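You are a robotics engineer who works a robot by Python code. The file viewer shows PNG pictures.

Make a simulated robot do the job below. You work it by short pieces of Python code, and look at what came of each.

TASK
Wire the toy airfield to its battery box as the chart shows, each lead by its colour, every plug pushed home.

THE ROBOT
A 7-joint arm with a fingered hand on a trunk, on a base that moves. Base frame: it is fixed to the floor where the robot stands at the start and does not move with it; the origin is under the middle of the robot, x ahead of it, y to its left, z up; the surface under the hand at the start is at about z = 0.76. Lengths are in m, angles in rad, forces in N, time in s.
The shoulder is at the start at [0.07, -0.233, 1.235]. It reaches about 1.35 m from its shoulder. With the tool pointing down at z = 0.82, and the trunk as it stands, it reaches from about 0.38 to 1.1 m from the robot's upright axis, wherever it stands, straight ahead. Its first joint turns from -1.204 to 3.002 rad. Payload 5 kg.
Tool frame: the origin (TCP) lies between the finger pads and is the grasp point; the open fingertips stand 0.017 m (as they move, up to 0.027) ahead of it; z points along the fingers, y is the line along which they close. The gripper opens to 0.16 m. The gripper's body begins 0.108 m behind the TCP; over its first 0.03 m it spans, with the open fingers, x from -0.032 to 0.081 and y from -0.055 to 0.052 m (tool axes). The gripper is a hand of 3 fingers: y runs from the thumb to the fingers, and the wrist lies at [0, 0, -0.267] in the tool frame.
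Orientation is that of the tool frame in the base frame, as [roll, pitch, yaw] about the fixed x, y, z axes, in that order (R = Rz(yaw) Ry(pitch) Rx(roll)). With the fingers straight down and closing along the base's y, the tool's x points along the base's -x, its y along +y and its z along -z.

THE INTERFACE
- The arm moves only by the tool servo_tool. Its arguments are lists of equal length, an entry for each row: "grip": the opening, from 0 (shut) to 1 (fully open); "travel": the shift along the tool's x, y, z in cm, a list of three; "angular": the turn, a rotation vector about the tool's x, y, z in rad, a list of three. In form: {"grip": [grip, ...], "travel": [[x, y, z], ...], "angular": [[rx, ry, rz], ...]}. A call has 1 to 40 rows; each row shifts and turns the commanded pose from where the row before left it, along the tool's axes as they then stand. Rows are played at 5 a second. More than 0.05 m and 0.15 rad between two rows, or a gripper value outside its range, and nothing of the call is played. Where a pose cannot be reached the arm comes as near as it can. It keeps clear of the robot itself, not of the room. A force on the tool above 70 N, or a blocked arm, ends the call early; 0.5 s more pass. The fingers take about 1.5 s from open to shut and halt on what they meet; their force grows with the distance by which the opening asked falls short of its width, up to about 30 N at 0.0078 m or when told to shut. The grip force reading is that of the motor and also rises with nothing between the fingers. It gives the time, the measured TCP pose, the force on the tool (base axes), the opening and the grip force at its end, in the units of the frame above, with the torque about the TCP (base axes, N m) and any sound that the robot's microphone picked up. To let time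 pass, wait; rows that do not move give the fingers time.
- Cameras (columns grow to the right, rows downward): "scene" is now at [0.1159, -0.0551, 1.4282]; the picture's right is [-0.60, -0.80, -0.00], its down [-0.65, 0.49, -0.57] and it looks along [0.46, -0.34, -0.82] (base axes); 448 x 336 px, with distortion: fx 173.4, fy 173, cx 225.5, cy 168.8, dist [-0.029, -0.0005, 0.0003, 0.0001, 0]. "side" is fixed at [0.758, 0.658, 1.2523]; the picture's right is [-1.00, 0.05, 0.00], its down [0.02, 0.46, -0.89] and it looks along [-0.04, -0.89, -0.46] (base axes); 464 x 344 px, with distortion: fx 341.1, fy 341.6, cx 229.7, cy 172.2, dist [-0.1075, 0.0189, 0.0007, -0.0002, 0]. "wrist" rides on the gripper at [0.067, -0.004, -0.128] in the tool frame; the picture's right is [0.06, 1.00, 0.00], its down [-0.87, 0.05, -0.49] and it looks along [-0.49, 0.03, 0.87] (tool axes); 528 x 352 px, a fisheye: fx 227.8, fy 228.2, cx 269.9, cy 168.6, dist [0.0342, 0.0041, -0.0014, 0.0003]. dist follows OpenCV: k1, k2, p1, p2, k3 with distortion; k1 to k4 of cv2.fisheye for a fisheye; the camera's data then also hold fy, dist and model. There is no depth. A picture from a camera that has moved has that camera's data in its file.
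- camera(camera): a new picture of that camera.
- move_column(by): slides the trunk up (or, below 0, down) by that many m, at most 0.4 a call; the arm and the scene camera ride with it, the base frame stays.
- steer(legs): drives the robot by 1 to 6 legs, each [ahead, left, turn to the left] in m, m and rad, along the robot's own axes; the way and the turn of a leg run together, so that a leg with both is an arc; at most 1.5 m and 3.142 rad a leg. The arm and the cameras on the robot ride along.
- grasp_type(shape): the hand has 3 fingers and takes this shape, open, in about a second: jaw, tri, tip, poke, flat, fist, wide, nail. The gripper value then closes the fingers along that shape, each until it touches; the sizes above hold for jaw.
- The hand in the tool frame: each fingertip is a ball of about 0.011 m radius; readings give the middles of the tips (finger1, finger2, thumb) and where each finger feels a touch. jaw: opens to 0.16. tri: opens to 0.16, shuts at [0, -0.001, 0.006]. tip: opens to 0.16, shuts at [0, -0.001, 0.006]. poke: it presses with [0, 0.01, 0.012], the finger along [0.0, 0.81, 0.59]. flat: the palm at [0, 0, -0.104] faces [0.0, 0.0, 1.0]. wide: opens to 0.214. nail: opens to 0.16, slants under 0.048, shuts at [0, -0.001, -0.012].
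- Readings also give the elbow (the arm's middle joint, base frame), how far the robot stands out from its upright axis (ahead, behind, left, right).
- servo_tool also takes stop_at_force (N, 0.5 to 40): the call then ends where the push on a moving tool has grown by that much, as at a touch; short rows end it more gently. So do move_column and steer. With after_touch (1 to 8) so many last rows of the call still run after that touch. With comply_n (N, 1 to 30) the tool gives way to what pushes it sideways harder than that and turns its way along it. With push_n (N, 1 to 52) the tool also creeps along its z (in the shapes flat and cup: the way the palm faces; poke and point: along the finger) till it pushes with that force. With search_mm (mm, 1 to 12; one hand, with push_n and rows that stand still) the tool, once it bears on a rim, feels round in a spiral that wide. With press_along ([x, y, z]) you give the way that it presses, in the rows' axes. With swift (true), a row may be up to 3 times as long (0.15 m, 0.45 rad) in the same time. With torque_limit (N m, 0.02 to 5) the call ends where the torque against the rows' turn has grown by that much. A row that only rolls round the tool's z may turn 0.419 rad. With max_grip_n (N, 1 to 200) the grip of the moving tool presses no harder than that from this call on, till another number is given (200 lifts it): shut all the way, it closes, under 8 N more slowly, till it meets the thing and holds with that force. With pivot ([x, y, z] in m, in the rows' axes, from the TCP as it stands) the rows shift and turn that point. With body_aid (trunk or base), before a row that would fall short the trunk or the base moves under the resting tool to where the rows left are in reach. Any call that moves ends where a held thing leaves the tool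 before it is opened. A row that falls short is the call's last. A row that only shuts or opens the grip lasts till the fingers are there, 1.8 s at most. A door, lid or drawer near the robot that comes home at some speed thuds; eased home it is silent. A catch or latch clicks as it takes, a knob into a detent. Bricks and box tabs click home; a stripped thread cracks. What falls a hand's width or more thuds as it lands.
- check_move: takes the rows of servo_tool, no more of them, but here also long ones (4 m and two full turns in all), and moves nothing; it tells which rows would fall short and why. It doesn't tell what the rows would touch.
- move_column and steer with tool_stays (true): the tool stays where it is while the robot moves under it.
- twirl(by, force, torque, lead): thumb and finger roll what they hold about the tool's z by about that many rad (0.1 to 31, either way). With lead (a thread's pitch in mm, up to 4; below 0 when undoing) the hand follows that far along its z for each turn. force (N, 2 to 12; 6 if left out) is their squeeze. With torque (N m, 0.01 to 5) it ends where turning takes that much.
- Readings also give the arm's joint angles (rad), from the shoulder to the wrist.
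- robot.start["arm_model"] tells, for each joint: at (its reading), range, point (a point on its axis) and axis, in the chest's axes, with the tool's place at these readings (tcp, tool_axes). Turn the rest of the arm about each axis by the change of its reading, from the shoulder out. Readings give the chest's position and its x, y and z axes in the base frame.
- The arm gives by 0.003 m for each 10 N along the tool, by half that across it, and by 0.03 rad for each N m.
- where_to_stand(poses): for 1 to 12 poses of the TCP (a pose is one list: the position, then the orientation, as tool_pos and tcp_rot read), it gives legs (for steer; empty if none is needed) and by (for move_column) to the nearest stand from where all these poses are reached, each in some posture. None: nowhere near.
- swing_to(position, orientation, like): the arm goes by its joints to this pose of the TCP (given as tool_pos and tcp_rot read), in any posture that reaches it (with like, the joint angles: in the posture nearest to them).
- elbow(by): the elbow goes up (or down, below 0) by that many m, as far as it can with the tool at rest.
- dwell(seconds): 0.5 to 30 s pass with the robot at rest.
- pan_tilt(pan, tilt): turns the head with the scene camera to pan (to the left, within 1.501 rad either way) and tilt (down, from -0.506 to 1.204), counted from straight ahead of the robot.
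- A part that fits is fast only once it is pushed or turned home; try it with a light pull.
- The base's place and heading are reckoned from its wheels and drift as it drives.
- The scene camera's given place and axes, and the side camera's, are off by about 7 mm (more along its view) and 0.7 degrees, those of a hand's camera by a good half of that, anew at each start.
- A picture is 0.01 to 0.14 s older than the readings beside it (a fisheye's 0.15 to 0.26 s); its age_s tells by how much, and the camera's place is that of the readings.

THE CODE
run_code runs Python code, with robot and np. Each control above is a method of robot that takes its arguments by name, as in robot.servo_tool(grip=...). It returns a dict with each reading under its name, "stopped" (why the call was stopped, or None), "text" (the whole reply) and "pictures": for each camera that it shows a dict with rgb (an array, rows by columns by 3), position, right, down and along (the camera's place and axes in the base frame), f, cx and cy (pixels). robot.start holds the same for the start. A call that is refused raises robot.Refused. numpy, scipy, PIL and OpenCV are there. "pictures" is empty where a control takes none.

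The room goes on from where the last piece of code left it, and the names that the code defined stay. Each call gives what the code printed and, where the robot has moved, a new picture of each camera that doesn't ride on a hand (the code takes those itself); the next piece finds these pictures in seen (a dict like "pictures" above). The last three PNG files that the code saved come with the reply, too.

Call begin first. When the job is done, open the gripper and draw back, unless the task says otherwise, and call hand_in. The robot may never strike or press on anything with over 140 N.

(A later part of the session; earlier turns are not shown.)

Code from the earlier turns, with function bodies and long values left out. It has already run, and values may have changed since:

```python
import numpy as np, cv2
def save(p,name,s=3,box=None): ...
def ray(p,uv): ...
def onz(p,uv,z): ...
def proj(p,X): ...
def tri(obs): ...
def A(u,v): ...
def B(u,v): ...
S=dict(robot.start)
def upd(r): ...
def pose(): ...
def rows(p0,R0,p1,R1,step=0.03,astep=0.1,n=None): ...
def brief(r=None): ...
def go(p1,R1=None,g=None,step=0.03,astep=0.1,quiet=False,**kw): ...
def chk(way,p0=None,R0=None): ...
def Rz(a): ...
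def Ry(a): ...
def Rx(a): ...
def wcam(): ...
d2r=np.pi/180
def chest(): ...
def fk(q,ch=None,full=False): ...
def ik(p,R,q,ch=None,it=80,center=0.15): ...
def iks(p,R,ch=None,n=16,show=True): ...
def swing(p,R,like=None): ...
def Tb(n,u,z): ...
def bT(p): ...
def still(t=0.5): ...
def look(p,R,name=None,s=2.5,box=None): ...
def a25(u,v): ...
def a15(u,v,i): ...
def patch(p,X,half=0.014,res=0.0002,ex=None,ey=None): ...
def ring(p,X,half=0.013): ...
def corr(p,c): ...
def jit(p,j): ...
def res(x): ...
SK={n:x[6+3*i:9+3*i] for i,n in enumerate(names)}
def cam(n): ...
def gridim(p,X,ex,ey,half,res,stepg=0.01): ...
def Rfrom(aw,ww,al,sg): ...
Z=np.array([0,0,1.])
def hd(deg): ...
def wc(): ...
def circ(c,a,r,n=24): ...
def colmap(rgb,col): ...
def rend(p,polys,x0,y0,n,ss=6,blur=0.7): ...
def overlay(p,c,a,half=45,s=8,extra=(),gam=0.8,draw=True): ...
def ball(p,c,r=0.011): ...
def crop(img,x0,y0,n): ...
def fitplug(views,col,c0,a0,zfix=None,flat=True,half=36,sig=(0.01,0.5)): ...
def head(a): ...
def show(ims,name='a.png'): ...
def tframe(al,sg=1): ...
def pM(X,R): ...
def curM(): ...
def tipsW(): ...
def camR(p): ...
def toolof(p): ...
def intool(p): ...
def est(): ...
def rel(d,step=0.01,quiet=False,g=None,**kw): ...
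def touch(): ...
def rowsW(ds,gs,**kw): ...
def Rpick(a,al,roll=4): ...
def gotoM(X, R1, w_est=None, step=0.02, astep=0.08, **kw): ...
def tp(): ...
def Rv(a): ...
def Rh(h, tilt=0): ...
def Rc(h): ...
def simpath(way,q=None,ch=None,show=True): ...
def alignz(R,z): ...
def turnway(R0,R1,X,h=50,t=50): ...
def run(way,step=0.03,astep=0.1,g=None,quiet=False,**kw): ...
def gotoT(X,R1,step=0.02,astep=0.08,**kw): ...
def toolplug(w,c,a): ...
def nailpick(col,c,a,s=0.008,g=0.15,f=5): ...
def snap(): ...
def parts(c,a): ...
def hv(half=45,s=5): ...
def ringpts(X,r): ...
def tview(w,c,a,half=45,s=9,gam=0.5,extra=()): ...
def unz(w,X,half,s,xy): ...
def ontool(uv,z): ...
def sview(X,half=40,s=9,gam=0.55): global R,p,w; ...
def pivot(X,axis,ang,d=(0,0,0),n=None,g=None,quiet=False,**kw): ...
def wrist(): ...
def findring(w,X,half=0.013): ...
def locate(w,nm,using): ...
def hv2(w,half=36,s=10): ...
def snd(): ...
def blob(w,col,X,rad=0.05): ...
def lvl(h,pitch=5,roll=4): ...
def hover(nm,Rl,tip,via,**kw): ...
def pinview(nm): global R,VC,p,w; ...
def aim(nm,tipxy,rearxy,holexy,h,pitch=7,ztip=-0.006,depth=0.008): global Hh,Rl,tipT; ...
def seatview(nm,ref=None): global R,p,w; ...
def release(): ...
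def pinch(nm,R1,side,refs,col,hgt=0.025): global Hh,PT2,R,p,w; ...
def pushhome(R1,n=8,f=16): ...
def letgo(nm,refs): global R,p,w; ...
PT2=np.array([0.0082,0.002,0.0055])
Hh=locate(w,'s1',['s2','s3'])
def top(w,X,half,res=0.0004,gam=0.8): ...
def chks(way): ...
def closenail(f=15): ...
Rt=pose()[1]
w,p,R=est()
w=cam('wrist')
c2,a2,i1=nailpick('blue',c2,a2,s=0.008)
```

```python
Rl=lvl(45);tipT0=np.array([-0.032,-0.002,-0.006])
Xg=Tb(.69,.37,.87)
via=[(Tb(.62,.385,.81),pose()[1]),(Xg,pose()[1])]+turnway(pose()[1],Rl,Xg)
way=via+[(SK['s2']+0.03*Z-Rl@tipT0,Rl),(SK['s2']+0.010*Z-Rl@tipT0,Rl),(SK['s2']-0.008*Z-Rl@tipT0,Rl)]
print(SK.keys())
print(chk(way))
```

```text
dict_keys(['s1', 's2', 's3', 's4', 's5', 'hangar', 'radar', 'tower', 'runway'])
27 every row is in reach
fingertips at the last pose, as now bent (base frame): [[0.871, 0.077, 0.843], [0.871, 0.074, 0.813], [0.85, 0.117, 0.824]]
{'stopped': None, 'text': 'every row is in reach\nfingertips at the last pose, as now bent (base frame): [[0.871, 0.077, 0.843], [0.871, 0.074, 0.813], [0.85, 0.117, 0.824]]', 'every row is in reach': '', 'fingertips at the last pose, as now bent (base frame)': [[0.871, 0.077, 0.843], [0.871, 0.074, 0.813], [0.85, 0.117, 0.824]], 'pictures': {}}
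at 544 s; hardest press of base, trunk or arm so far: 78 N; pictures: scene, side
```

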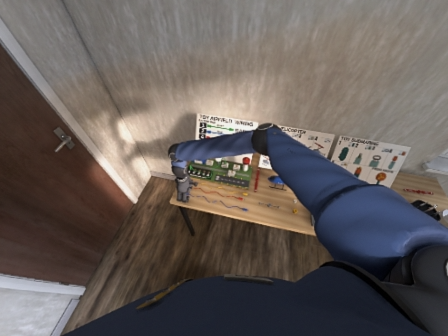

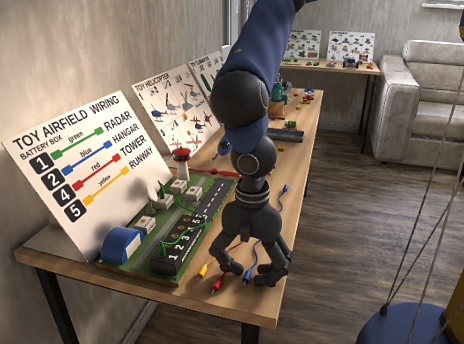

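```python
rel(0.0011*hd(90),quiet=True)
ims=closenail(15)
show(ims)
```

```text
t 545.8 pos [0.699  0.1511 0.7591] rot [ 3.141 -0.002 -1.924] F [0.8, 1.1, 3.4] T [0.04, -0.02, 0.03] op 0.0245 gf 0.0 stop None
[[0.0151, 0.0223, -0.0112], [-0.015, 0.0233, -0.0117], [-0.0002, -0.0238, -0.0124]] [[0.0142, 0.0188, -0.0025], [-0.0164, 0.0197, -0.0019], [0.0009, -0.0244, -0.0017]]
t 547.9 pos [0.6988 0.1506 0.7589] rot [ 3.141 -0.002 -1.924] F [-0.6, -0.7, 2.8] T [0.05, 0.02, 0.03] op 0.0047 gf 14.8 stop None
[[0.0149, 0.0102, -0.012], [-0.0146, 0.0129, -0.0125], [0.0006, -0.0154, -0.0137]] [[0.0128, 0.0039, -0.0099], [-0.015, 0.0063, -0.0081], [-0.001, -0.0055, -0.0111]]
t 548.9 pos [0.6999 0.1511 0.7686] rot [-3.14  -0.002 -1.924] F [0.8, -0.5, 0.1] T [-0.02, -0.03, 0.02] op 0.0035 gf 10.3 stop None
[[0.0149, 0.0102, -0.012], [-0.0151, 0.0115, -0.011], [0.0006, -0.0154, -0.0137]] [[0.0106, 0.0034, -0.008], [-0.0136, 0.0045, -0.0105], [-0.0014, -0.0061, -0.0101]]
at 549 s; hardest press of base, trunk or arm so far: 78 N; pictures: scene, side, a.png
```

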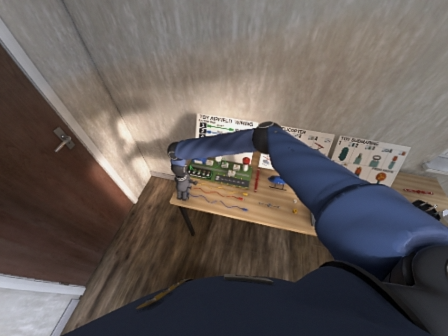

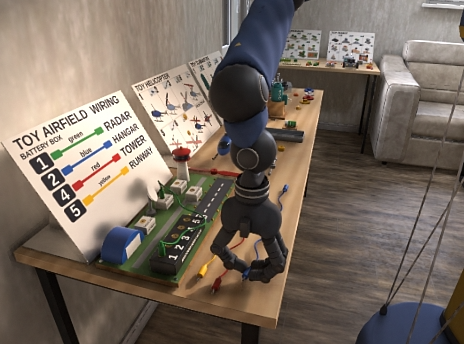

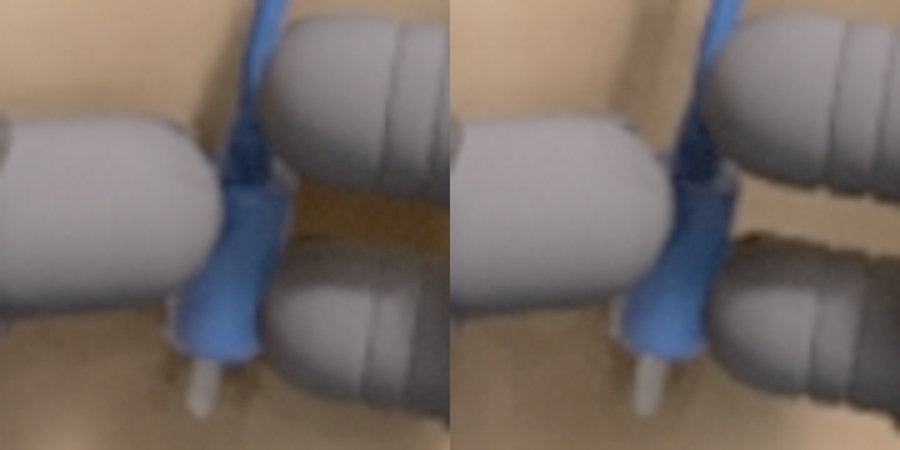

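```python
via=[(Tb(.62,.385,.81),pose()[1]),(Xg,pose()[1])]+turnway(pose()[1],Rl,Xg)
w=hover('s2',Rl,tipT0,via)
```

```text
t 560.9 pos [0.8693 0.1027 0.8443] rot [ 2.425 -1.458  1.152] F [-0.1, 0.1, 0.5] T [0.0, -0.01, 0.0] op 0.0003 gf 10.6 stop None
[0.258, 0.216, -0.86, 1.377, 0.342, -0.033, 1.873] [ 0.33 -0.23  0.98]
[[0.0152, 0.0088, -0.0106], [-0.0152, 0.0112, -0.0111], [-0.0001, -0.0143, -0.013]] [[0.0101, 0.0029, -0.0037], [-0.014, 0.0046, -0.0079], [-0.003, -0.0068, -0.0058]]
wrist [0.5929 0.2066 0.8673]
at 562 s; hardest press of base, trunk or arm so far: 78 N; pictures: scene, side, a.png
```

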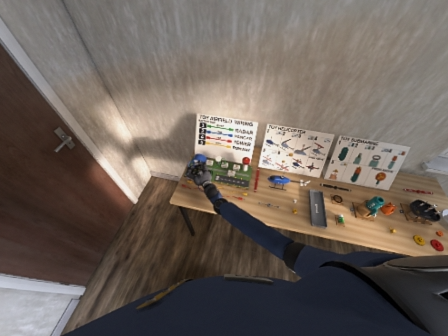

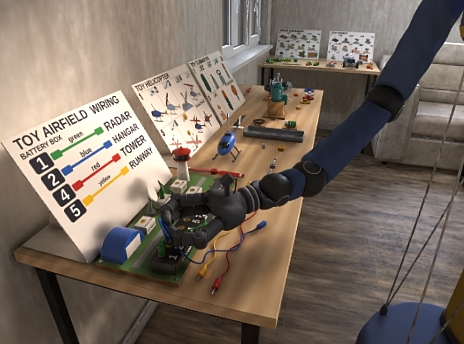

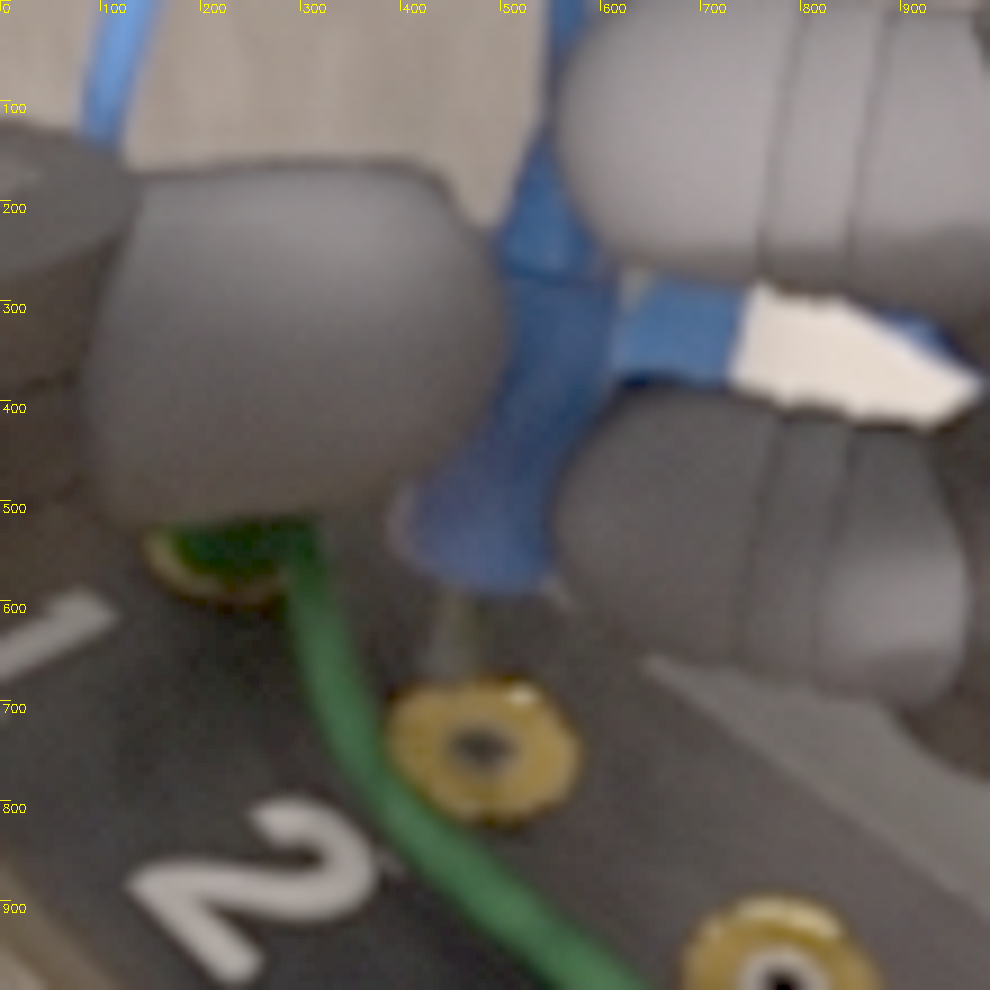

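```python
aim('s2',(449,675),(530,285),(482,748),45)
```

```text
tip [-0.0346 -0.0041 -0.006 ] roll 7.170956078336118 hole off [ 0.1998 -0.7059  0.    ]
t 565.4 pos [0.8725 0.0994 0.8348] rot [ 2.384 -1.399  1.202] F [0.9, 1.3, -0.6] T [-0.01, -0.01, -0.04] op 0.0004 gf 11.4 stop stopped in row 7: the force on the tool changed by as much as was asked; the commanded pose now lies on the row's line, as far along as the tool got
[[0.0152, 0.0088, -0.0106], [-0.0152, 0.0112, -0.0111], [-0.0001, -0.0143, -0.013]] [[0.0103, 0.003, -0.0031], [-0.0131, 0.0035, -0.0063], [-0.0035, -0.0059, -0.0055]]
wrist [0.5987 0.2044 0.868 ]
tip-hole mm [-0.9318 -0.9521 -0.9   ]
at 565 s; hardest press of base, trunk or arm so far: 78 N; pictures: scene, side, a.png
```

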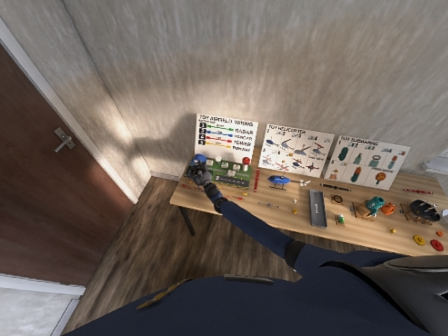

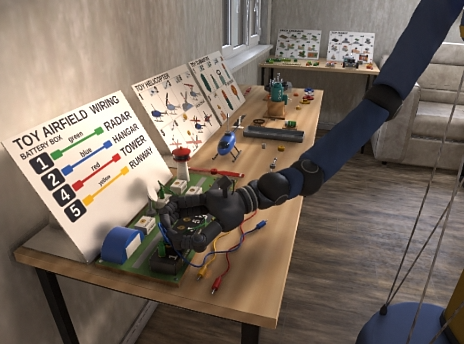

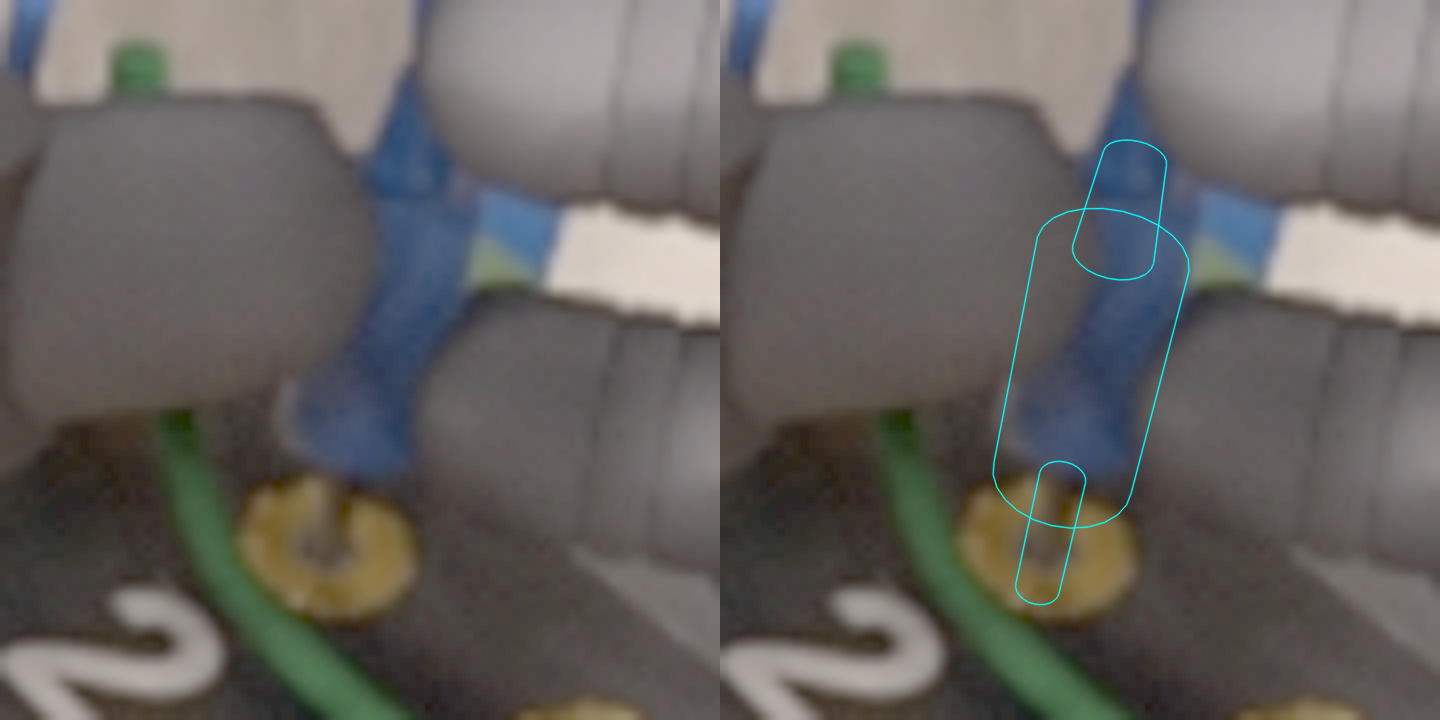

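```python
f=hd(45);lf=hd(135);rt=hd(-45)
pivot(Hh-0.002*Z,lf,-2*d2r,d=-0.001*Z-0.001*f,n=2)
rowsW([-0.0012*Z-0.0003*f]*4,[0]*4,stop_at_force=5);tp();print(bT(wrist()))
seatview('s2')
```

```text
t 566.2 pos [0.8685 0.0996 0.8374] rot [ 2.213 -1.421  1.373] F [1.8, 0.5, 2.5] T [0.03, -0.05, -0.02] op 0.0001 gf 15.0 stop None
t 567.4 pos [0.8695 0.0988 0.8309] rot [ 2.211 -1.426  1.374] F [2.3, 3.3, 3.6] T [0.07, -0.03, 0.02] op 0.0 gf 15.1 stop None
[[0.0152, 0.0088, -0.0106], [-0.0152, 0.0112, -0.0111], [-0.0005, -0.0148, -0.0117]] [[0.0104, 0.0016, -0.0041], [-0.0116, 0.0044, -0.0044], [-0.0041, -0.0077, -0.0042]]
[0.5956 0.2017 0.8539]
tip-hole mm [-1.2111 -1.9411 -5.7147]
at 567 s; hardest press of base, trunk or arm so far: 78 N; pictures: scene, side, a.png
```

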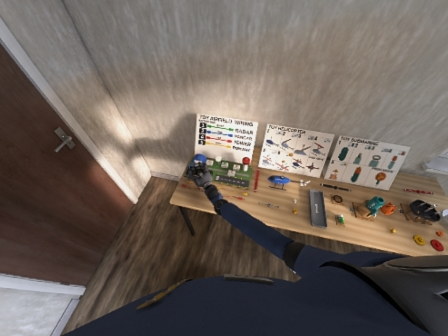

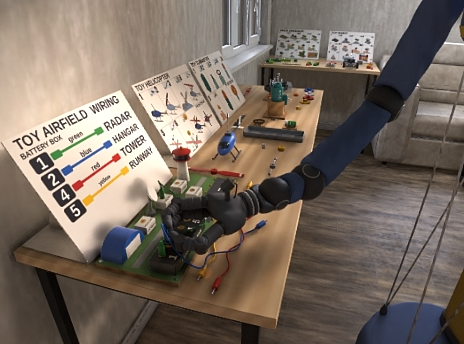

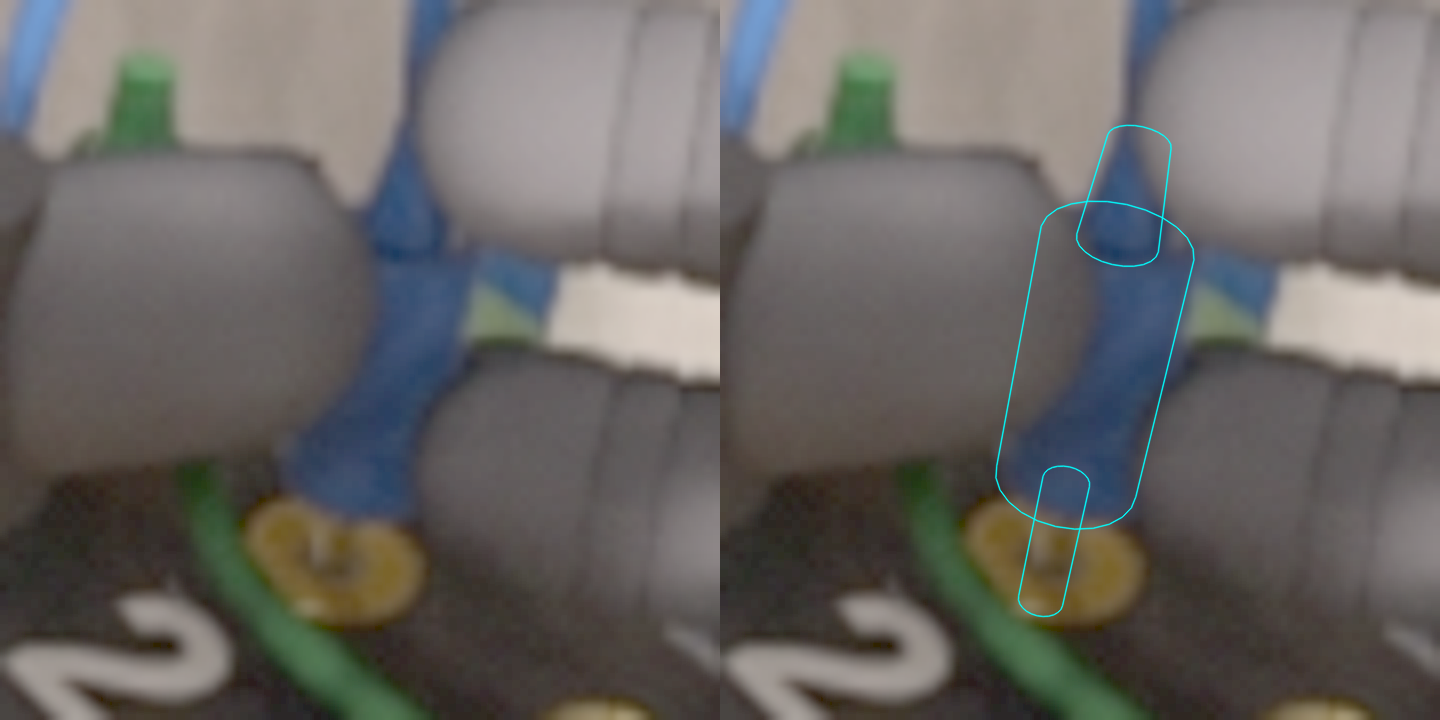

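```python
rowsW([-0.0008*Z+0.0003*hd(70)]*3+[[0,0,0]]*2,[0]*5);tp();print(bT(wrist()))
release();seatview('s2')
```

```text
t 568.5 pos [0.8686 0.0989 0.8294] rot [ 2.211 -1.426  1.374] F [0.0, 2.1, 6.9] T [0.03, -0.01, -0.01] op 0.0 gf 15.0 stop None
[[0.0152, 0.0088, -0.0106], [-0.0152, 0.0112, -0.0111], [-0.0005, -0.0148, -0.0117]] [[0.0103, 0.0012, -0.0036], [-0.0104, 0.0038, -0.0041], [-0.0044, -0.0068, -0.0049]]
[0.5947 0.2015 0.8524]
t 572.5 pos [0.8693 0.0992 0.8292] rot [ 2.221 -1.421  1.362] F [0.7, 0.0, 0.5] T [0.01, -0.01, -0.02] op 0.026 gf 0.1 stop None
[[0.0153, 0.024, -0.0108], [-0.0152, 0.0244, -0.0105], [0.0001, -0.0258, -0.0132]] no touch
tip-hole mm [-0.8322 -1.3665 -6.6475]
at 573 s; hardest press of base, trunk or arm so far: 78 N; pictures: scene, side, a.png
```

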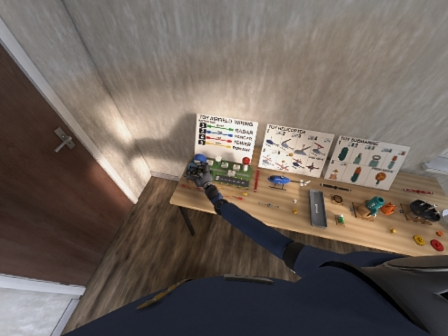

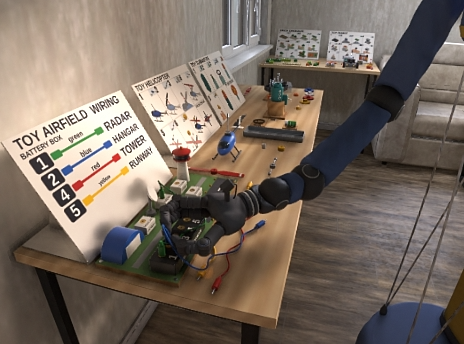

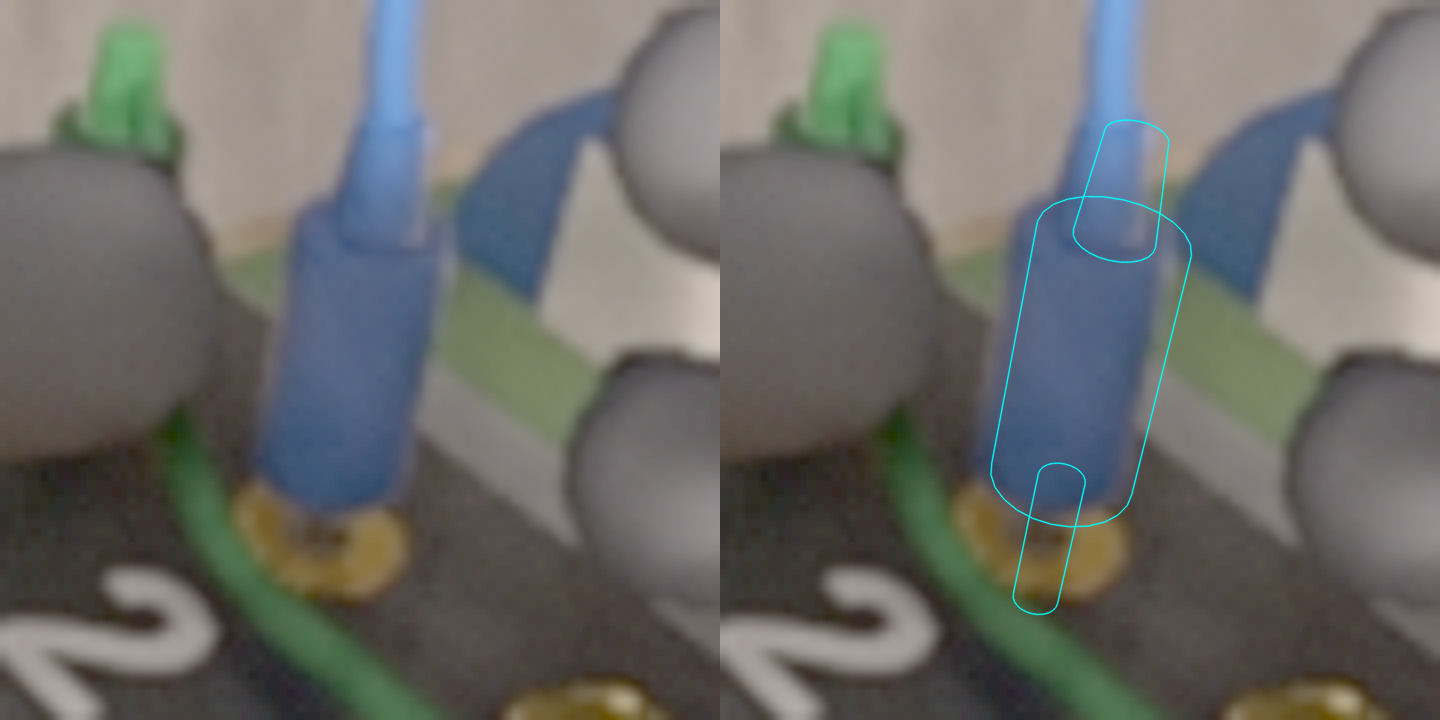

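```python
save(cam('side'),'b.png',7,(130,170,290,300))
save(cam('wrist'),'a.png',2)
```

```text
at 576 s; hardest press of base, trunk or arm so far: 78 N; pictures: b.png, a.png
```

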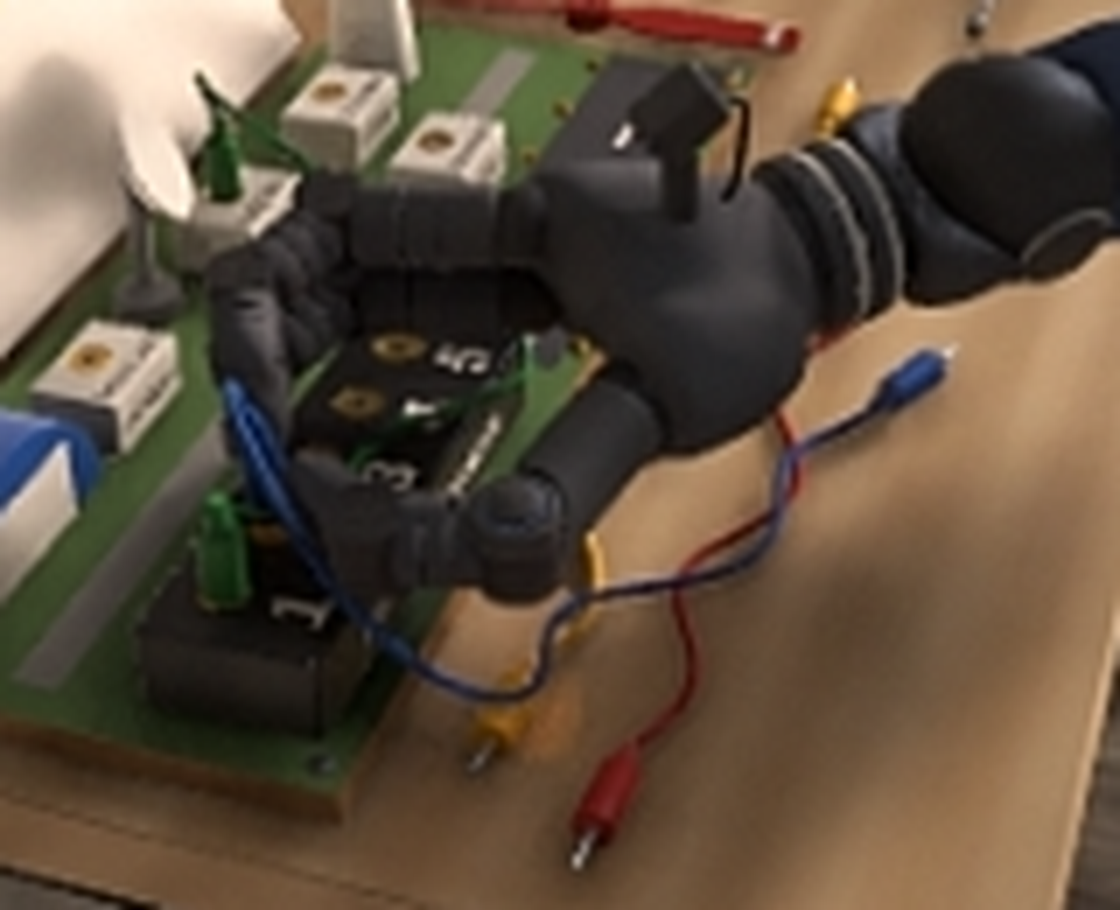

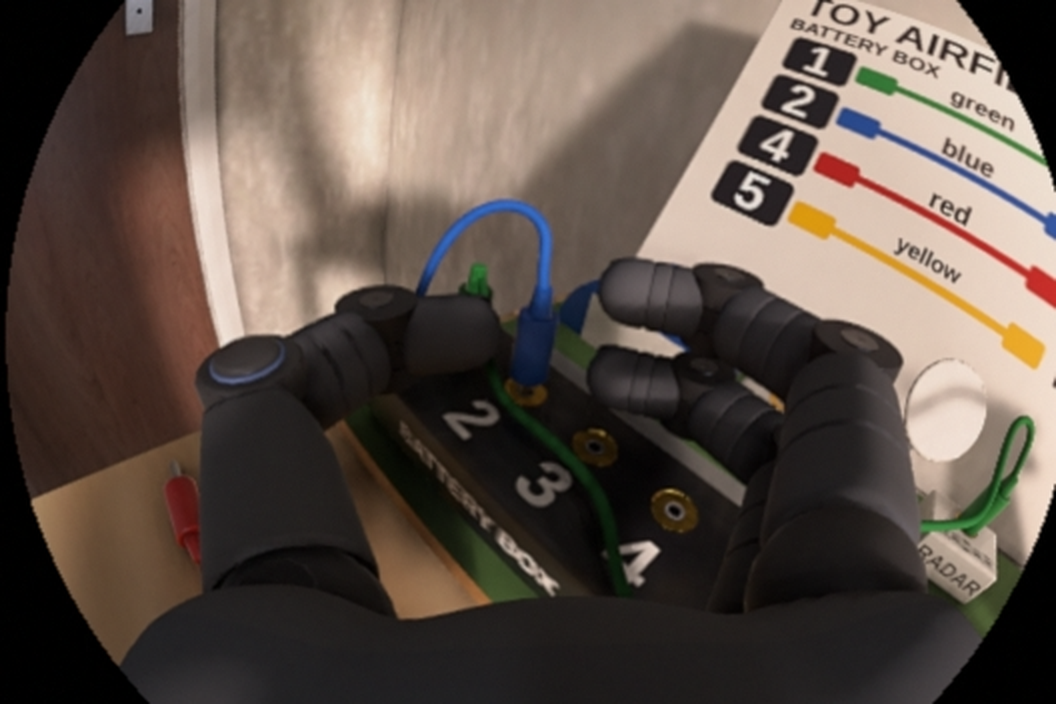

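```python
p0=pose()[0]
go(p0-0.02*f+0.012*Z,quiet=True);go(p0-0.04*f+0.07*Z,quiet=True)
R1=Rc(-90)
way=[(Tb(.72,.37,.92),pose()[1])]+turnway(pose()[1],R1,Tb(.72,.38,.93))
print(chks(way))
run(way)
upd(robot.grasp_type(shape='tip'))
rowsW([[0,0,0]]*6,[0.22]*6);tp()
save(cam('side'),'b.png',5,(110,150,350,330))
save(cam('wrist'),'a.png',2)
```

```text
(23, 'every row is in reach')
t 593.9 pos [0.8058 0.1123 0.9312] rot [ 3.142 -0.003 -1.916] F [0.2, 0.8, -0.8] T [0.0, -0.01, -0.04] op 0.026 gf 0.1 stop None
[1.398, 0.105, -1.777, 1.265, -1.309, -0.103, -0.059] [ 0.67 -0.02  1.41]
t 598.1 pos [0.8059 0.1124 0.9316] rot [-3.14  -0.003 -1.916] F [1.0, 1.0, 0.9] T [-0.03, 0.01, -0.02] op 0.035 gf 0.1 stop None
[[0.0155, 0.0278, 0.0062], [-0.0148, 0.0282, 0.0053], [-0.0005, -0.0295, 0.0063]] no touch
at 598 s; hardest press of base, trunk or arm so far: 78 N; pictures: scene, side, b.png, a.png
```

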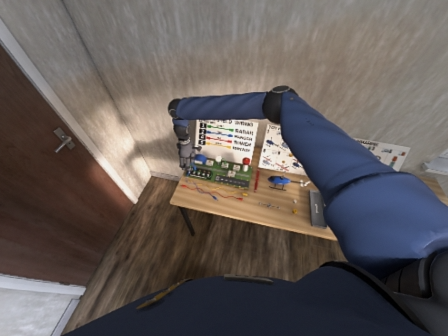

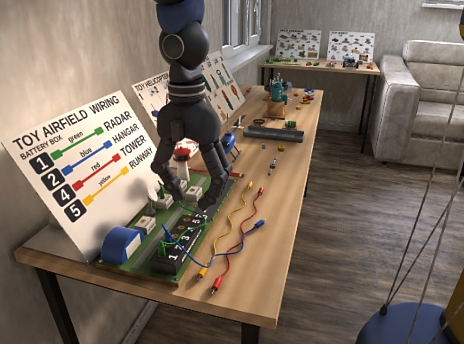

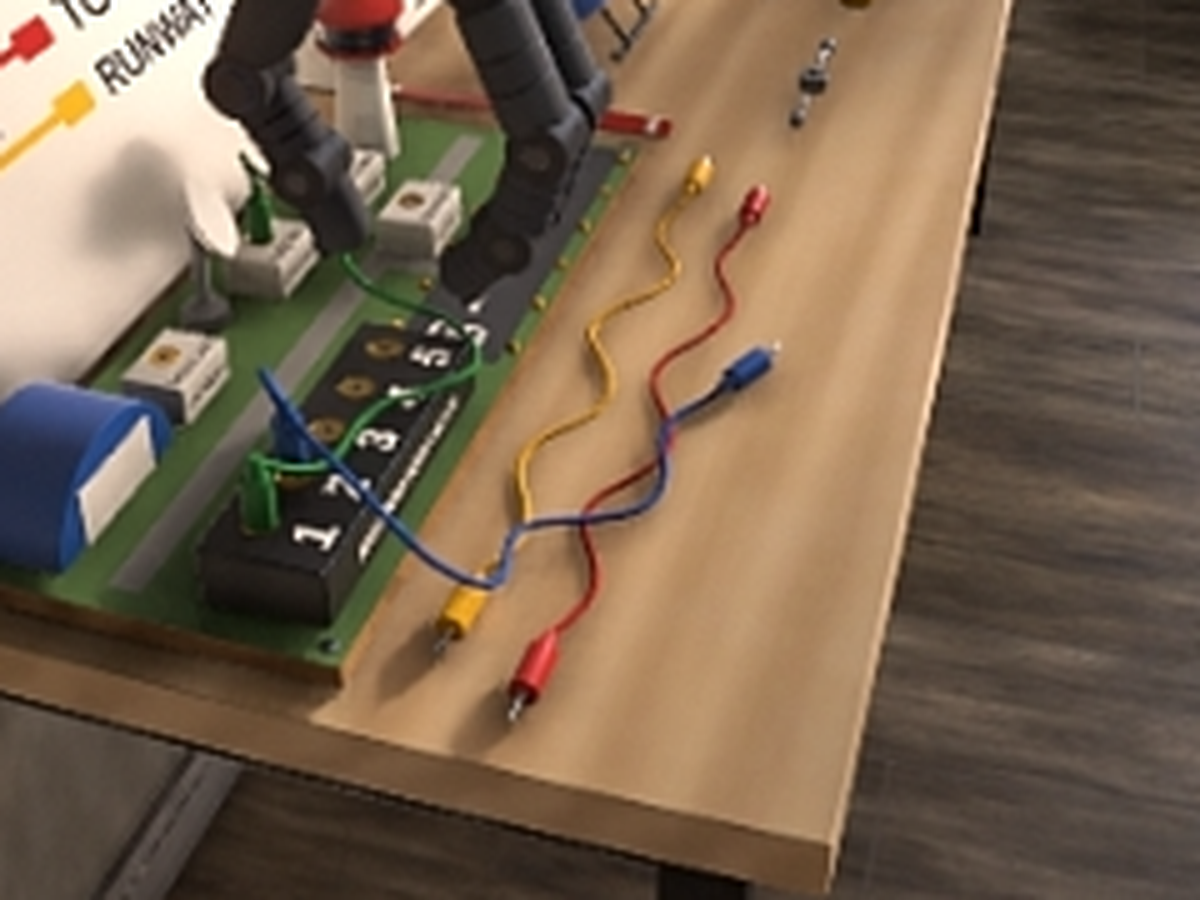

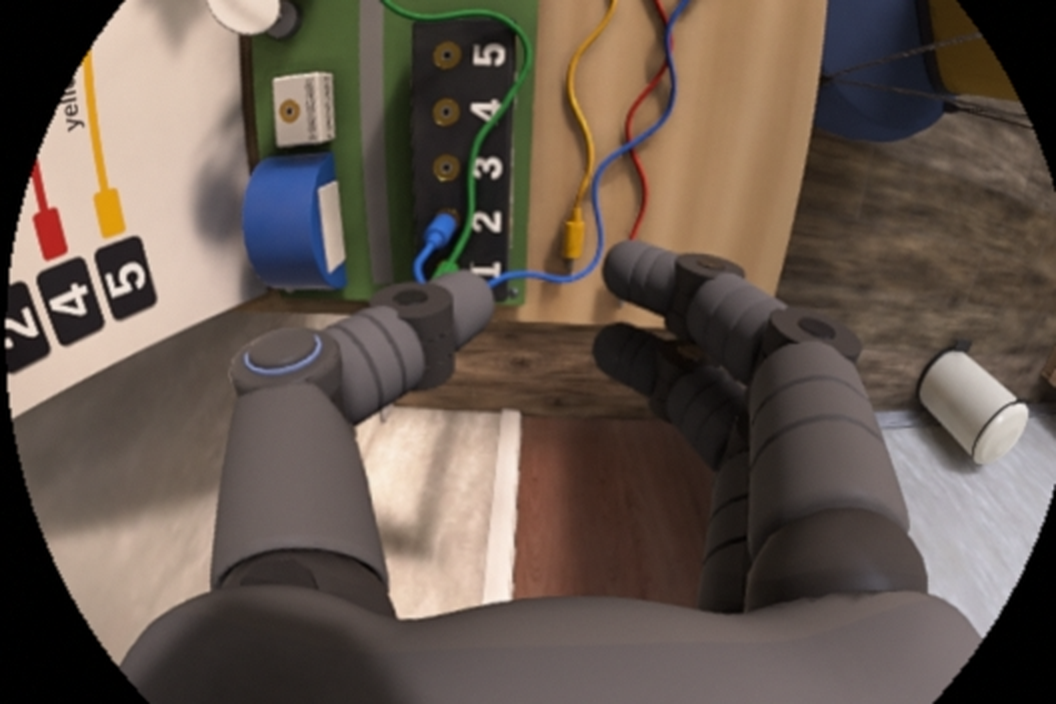

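```python
def pinch(nm,R1,side,refs,col,hgt=0.025,close=True):
    global w,p,R,Hh,PT2
    PT2=np.array([-0.0085,0.0012,0.0055]) if side<0 else np.array([0.0082,0.002,0.0055])
    go(SK[nm]+0.095*Z-R1@PT2,R1,g=0.22,quiet=True);still()
    w,p,R=est();Hh=locate(w,nm,refs)
    gotoT(Hh+0.045*Z-R1@PT2,R1,step=0.012,stop_at_force=3,quiet=True);still()
    w,p,R=est();Hh=locate(w,nm,refs)
    gotoT(Hh+hgt*Z-R1@PT2,R1,step=0.006,stop_at_force=3,g=0.17,quiet=True);still();tp()
    w,p,R=est();Hh=locate(w,nm,refs);i1=overlay(w,Hh+0.019*Z,-Z,half=40,s=9,gam=0.55);hT=toolplug(w,Hh+hgt*Z,-Z)[0];print('axis in tool',hT)
    if not close:
        show([i1,overlay(w,Hh+0.019*Z,-Z,half=40,s=9,gam=0.55,draw=False)]);return hT
    d=hT-PT2;d[2]=0
    rowsW([R1@d]+[[0,0,0]]*5,[0.15,0.1,0.07,0.05,0.05,0.05],max_grip_n=5);tp();print(R1.T@np.array(S['mean force']))
    w,p,R=est();i2=overlay(w,Hh+0.019*Z,-Z,half=40,s=9,gam=0.55,draw=False);print('axis in tool',toolplug(w,Hh+hgt*Z,-Z)[0])
    show([i1,i2])
hT=pinch('s2',R1,-1,['s3','s4','s5'],'blue',0.025,close=False)
save(cam('side'),'b.png',7,(130,170,290,300))
```

```text
offset mm [-1.2 -0.2  0. ] 3
offset mm [-1.3  1.1  0. ] 3
[[0.0153, 0.0237, 0.0063], [-0.0146, 0.0253, 0.0062], [-0.0003, -0.0243, 0.0052]] no touch
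offset mm [-2.3  0.9  0. ] 3
axis in tool [-0.0082  0.0013  0.0067]
at 604 s; hardest press of base, trunk or arm so far: 78 N; pictures: scene, side, a.png, b.png
```

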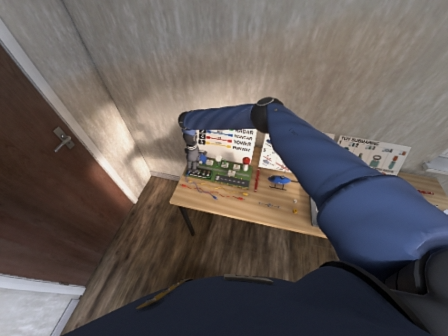

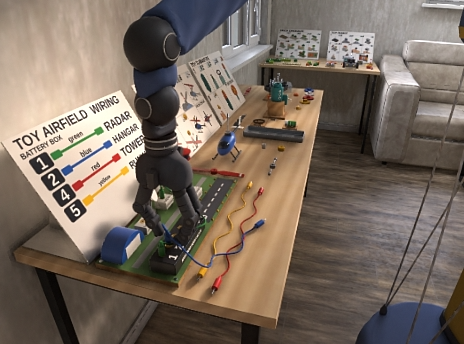

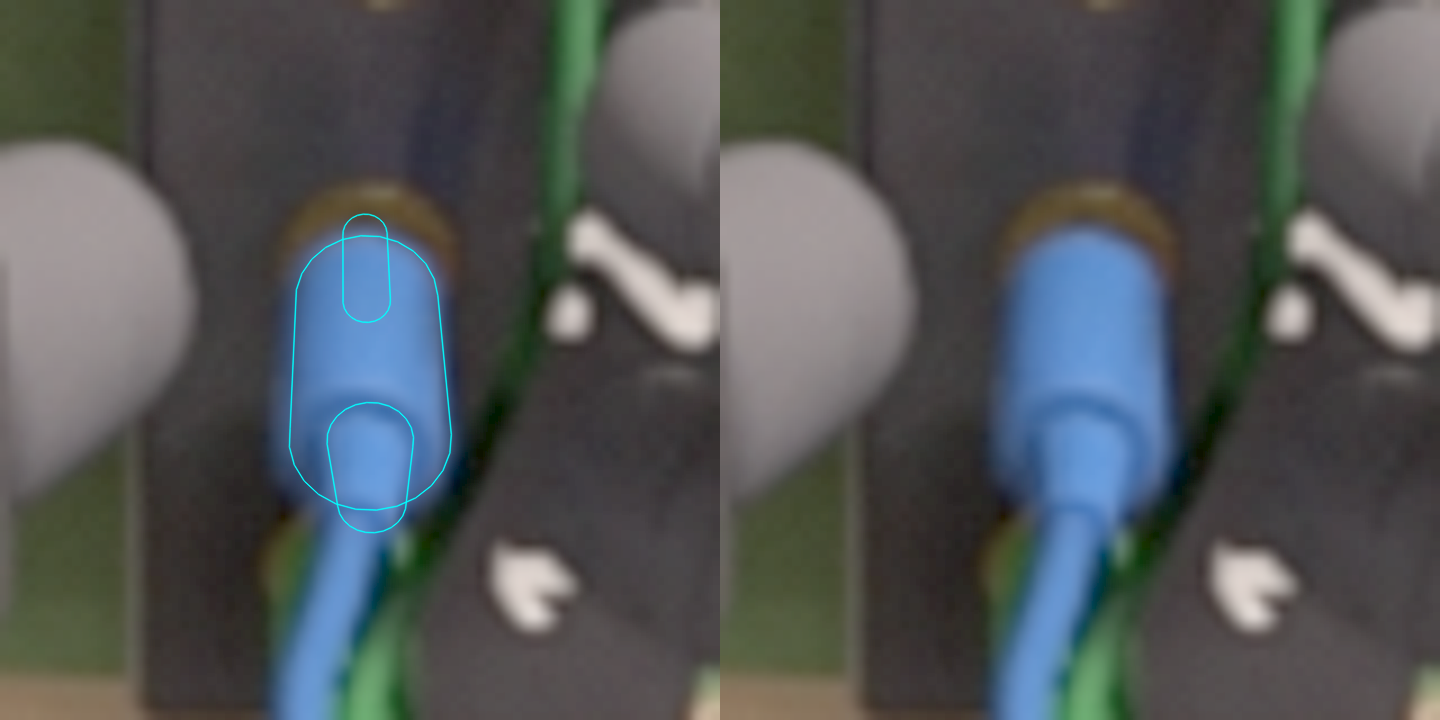

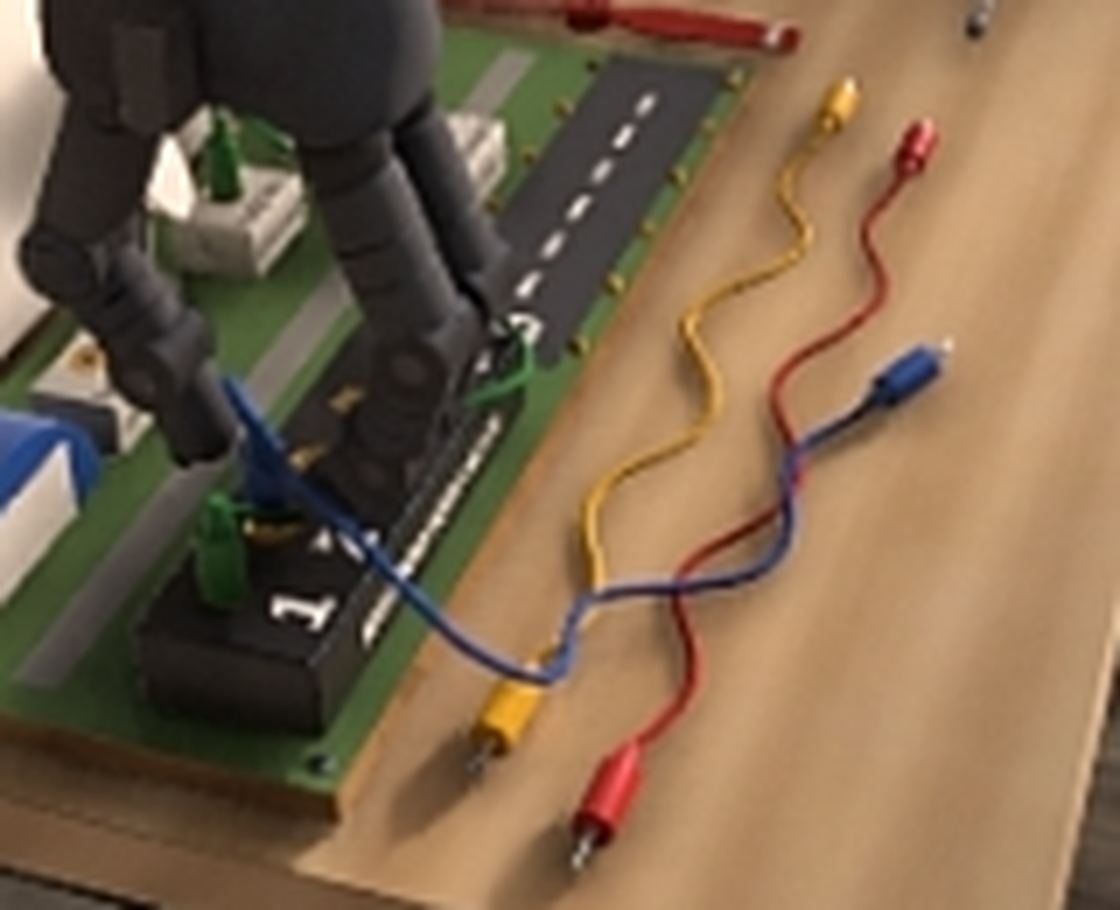

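```python
def closepinch(nm,R1,hT,hgt):
    global w,p,R
    d=hT-PT2;d[2]=0
    rowsW([R1@d]+[[0,0,0]]*5,[0.15,0.1,0.07,0.05,0.05,0.05],max_grip_n=5);tp();print(R1.T@np.array(S['mean force']))
    w,p,R=est();print('axis in tool',toolplug(w,Hh+hgt*Z,-Z)[0]);return overlay(w,Hh+0.019*Z,-Z,half=40,s=9,gam=0.55,draw=False)
i1=closepinch('s2',R1,hT,0.025)
rowsW([[0,0,0]]*4,[0]*4,max_grip_n=12);tp();print(R1.T@np.array(S['mean force']))
w,p,R=est();i2=overlay(w,Hh+0.019*Z,-Z,half=40,s=9,gam=0.55,draw=False)
show([i1,i2])
```

```text
t 606.8 pos [0.8598 0.0896 0.8327] rot [ 3.14   0.002 -1.914] F [0.3, -0.4, 0.3] T [0.02, 0.01, -0.01] op 0.0104 gf 5.2 stop None
[[0.0149, 0.0132, 0.0041], [-0.0149, 0.0153, 0.0064], [0.0004, -0.0143, 0.0037]] [None, [-0.0122, 0.0056, 0.0053], [-0.0059, -0.0052, 0.0042]]
[-0.0367  0.1623 -0.26  ]
axis in tool [-0.0085  0.003   0.0058]
t 607.8 pos [0.8597 0.0896 0.8325] rot [ 3.14   0.002 -1.914] F [-0.5, 0.4, -0.9] T [0.02, 0.02, -0.01] op 0.0078 gf 12.8 stop None
[[0.0151, 0.0072, 0.003], [-0.0149, 0.0153, 0.0064], [-0.0002, -0.0107, 0.0032]] [None, [-0.0126, 0.0069, 0.0056], [-0.0059, -0.0035, 0.0045]]
[-0.0666 -0.0077  0.06  ]
at 608 s; hardest press of base, trunk or arm so far: 78 N; pictures: scene, side, a.png
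```

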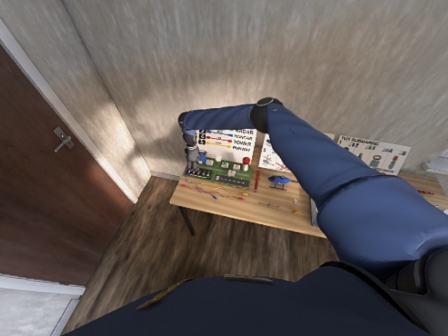

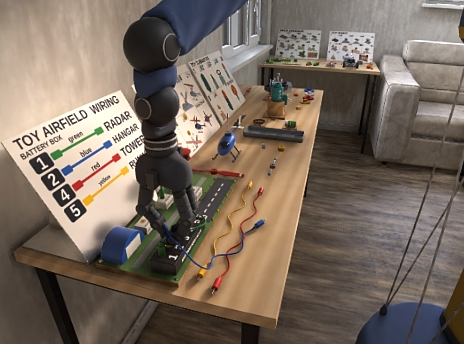

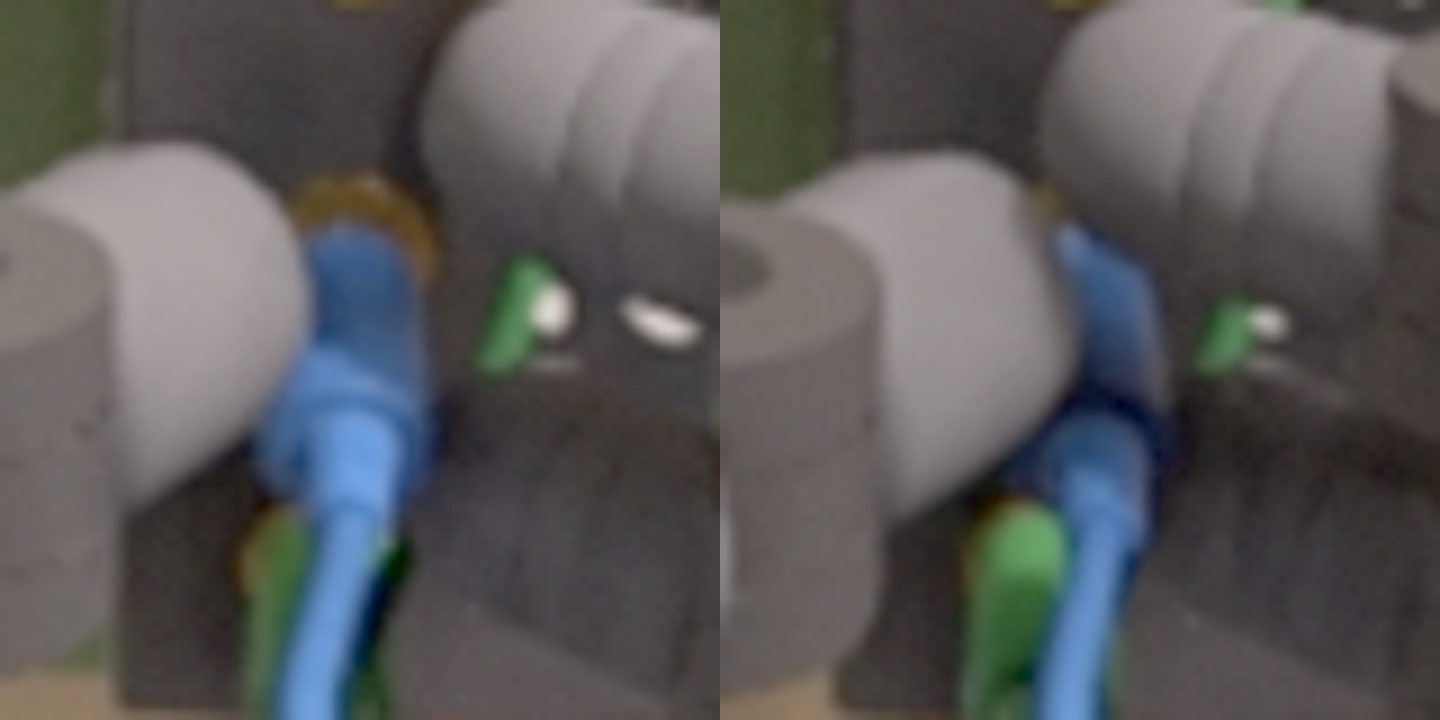

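```python
rowsW([R1@np.array([0,-0.0012,0])]+[[0,0,0]]*2,[0]*3);tp();print(R1.T@np.array(S['mean force']))
w,p,R=est();Hh=locate(w,'s2',['s3','s4','s5']);tipT=toolplug(w,Hh-0.007*Z,-Z)[0];print('tip in tool',tipT)
i1=hv2(w)
rel(0.012*Z,step=0.002,stop_at_force=5);tp()
w,p,R=est();i2=hv2(w)
show([i1,i2]);save(cam('side'),'b.png',7,(130,170,290,300))
```

```text
t 609.0 pos [0.8608 0.0894 0.8327] rot [ 3.14   0.002 -1.914] F [-1.5, -0.1, 0.0] T [0.0, -0.01, 0.0] op 0.0073 gf 12.1 stop None
[[0.0148, 0.0059, 0.0031], [-0.0149, 0.0153, 0.0064], [-0.0002, -0.0107, 0.0032]] [None, [-0.0129, 0.0082, 0.0055], [-0.0063, -0.0028, 0.003]]
[ 0.0549  0.6185 -0.08  ]
offset mm [-0.9  1.5  0. ] 3
tip in tool [-0.0081  0.0022  0.0382]
t 610.7 pos [0.8601 0.0913 0.846 ] rot [ 3.14   0.002 -1.914] F [1.3, 0.4, 0.7] T [0.01, -0.03, 0.03] op 0.0072 gf 11.9 stop None
[[0.0148, 0.0059, 0.0031], [-0.0148, 0.0157, 0.0061], [-0.0005, -0.0096, 0.0031]] [None, [-0.0129, 0.0077, 0.0057], [-0.0058, -0.0032, 0.0042]]
at 611 s; hardest press of base, trunk or arm so far: 78 N; pictures: scene, side, a.png, b.png
```

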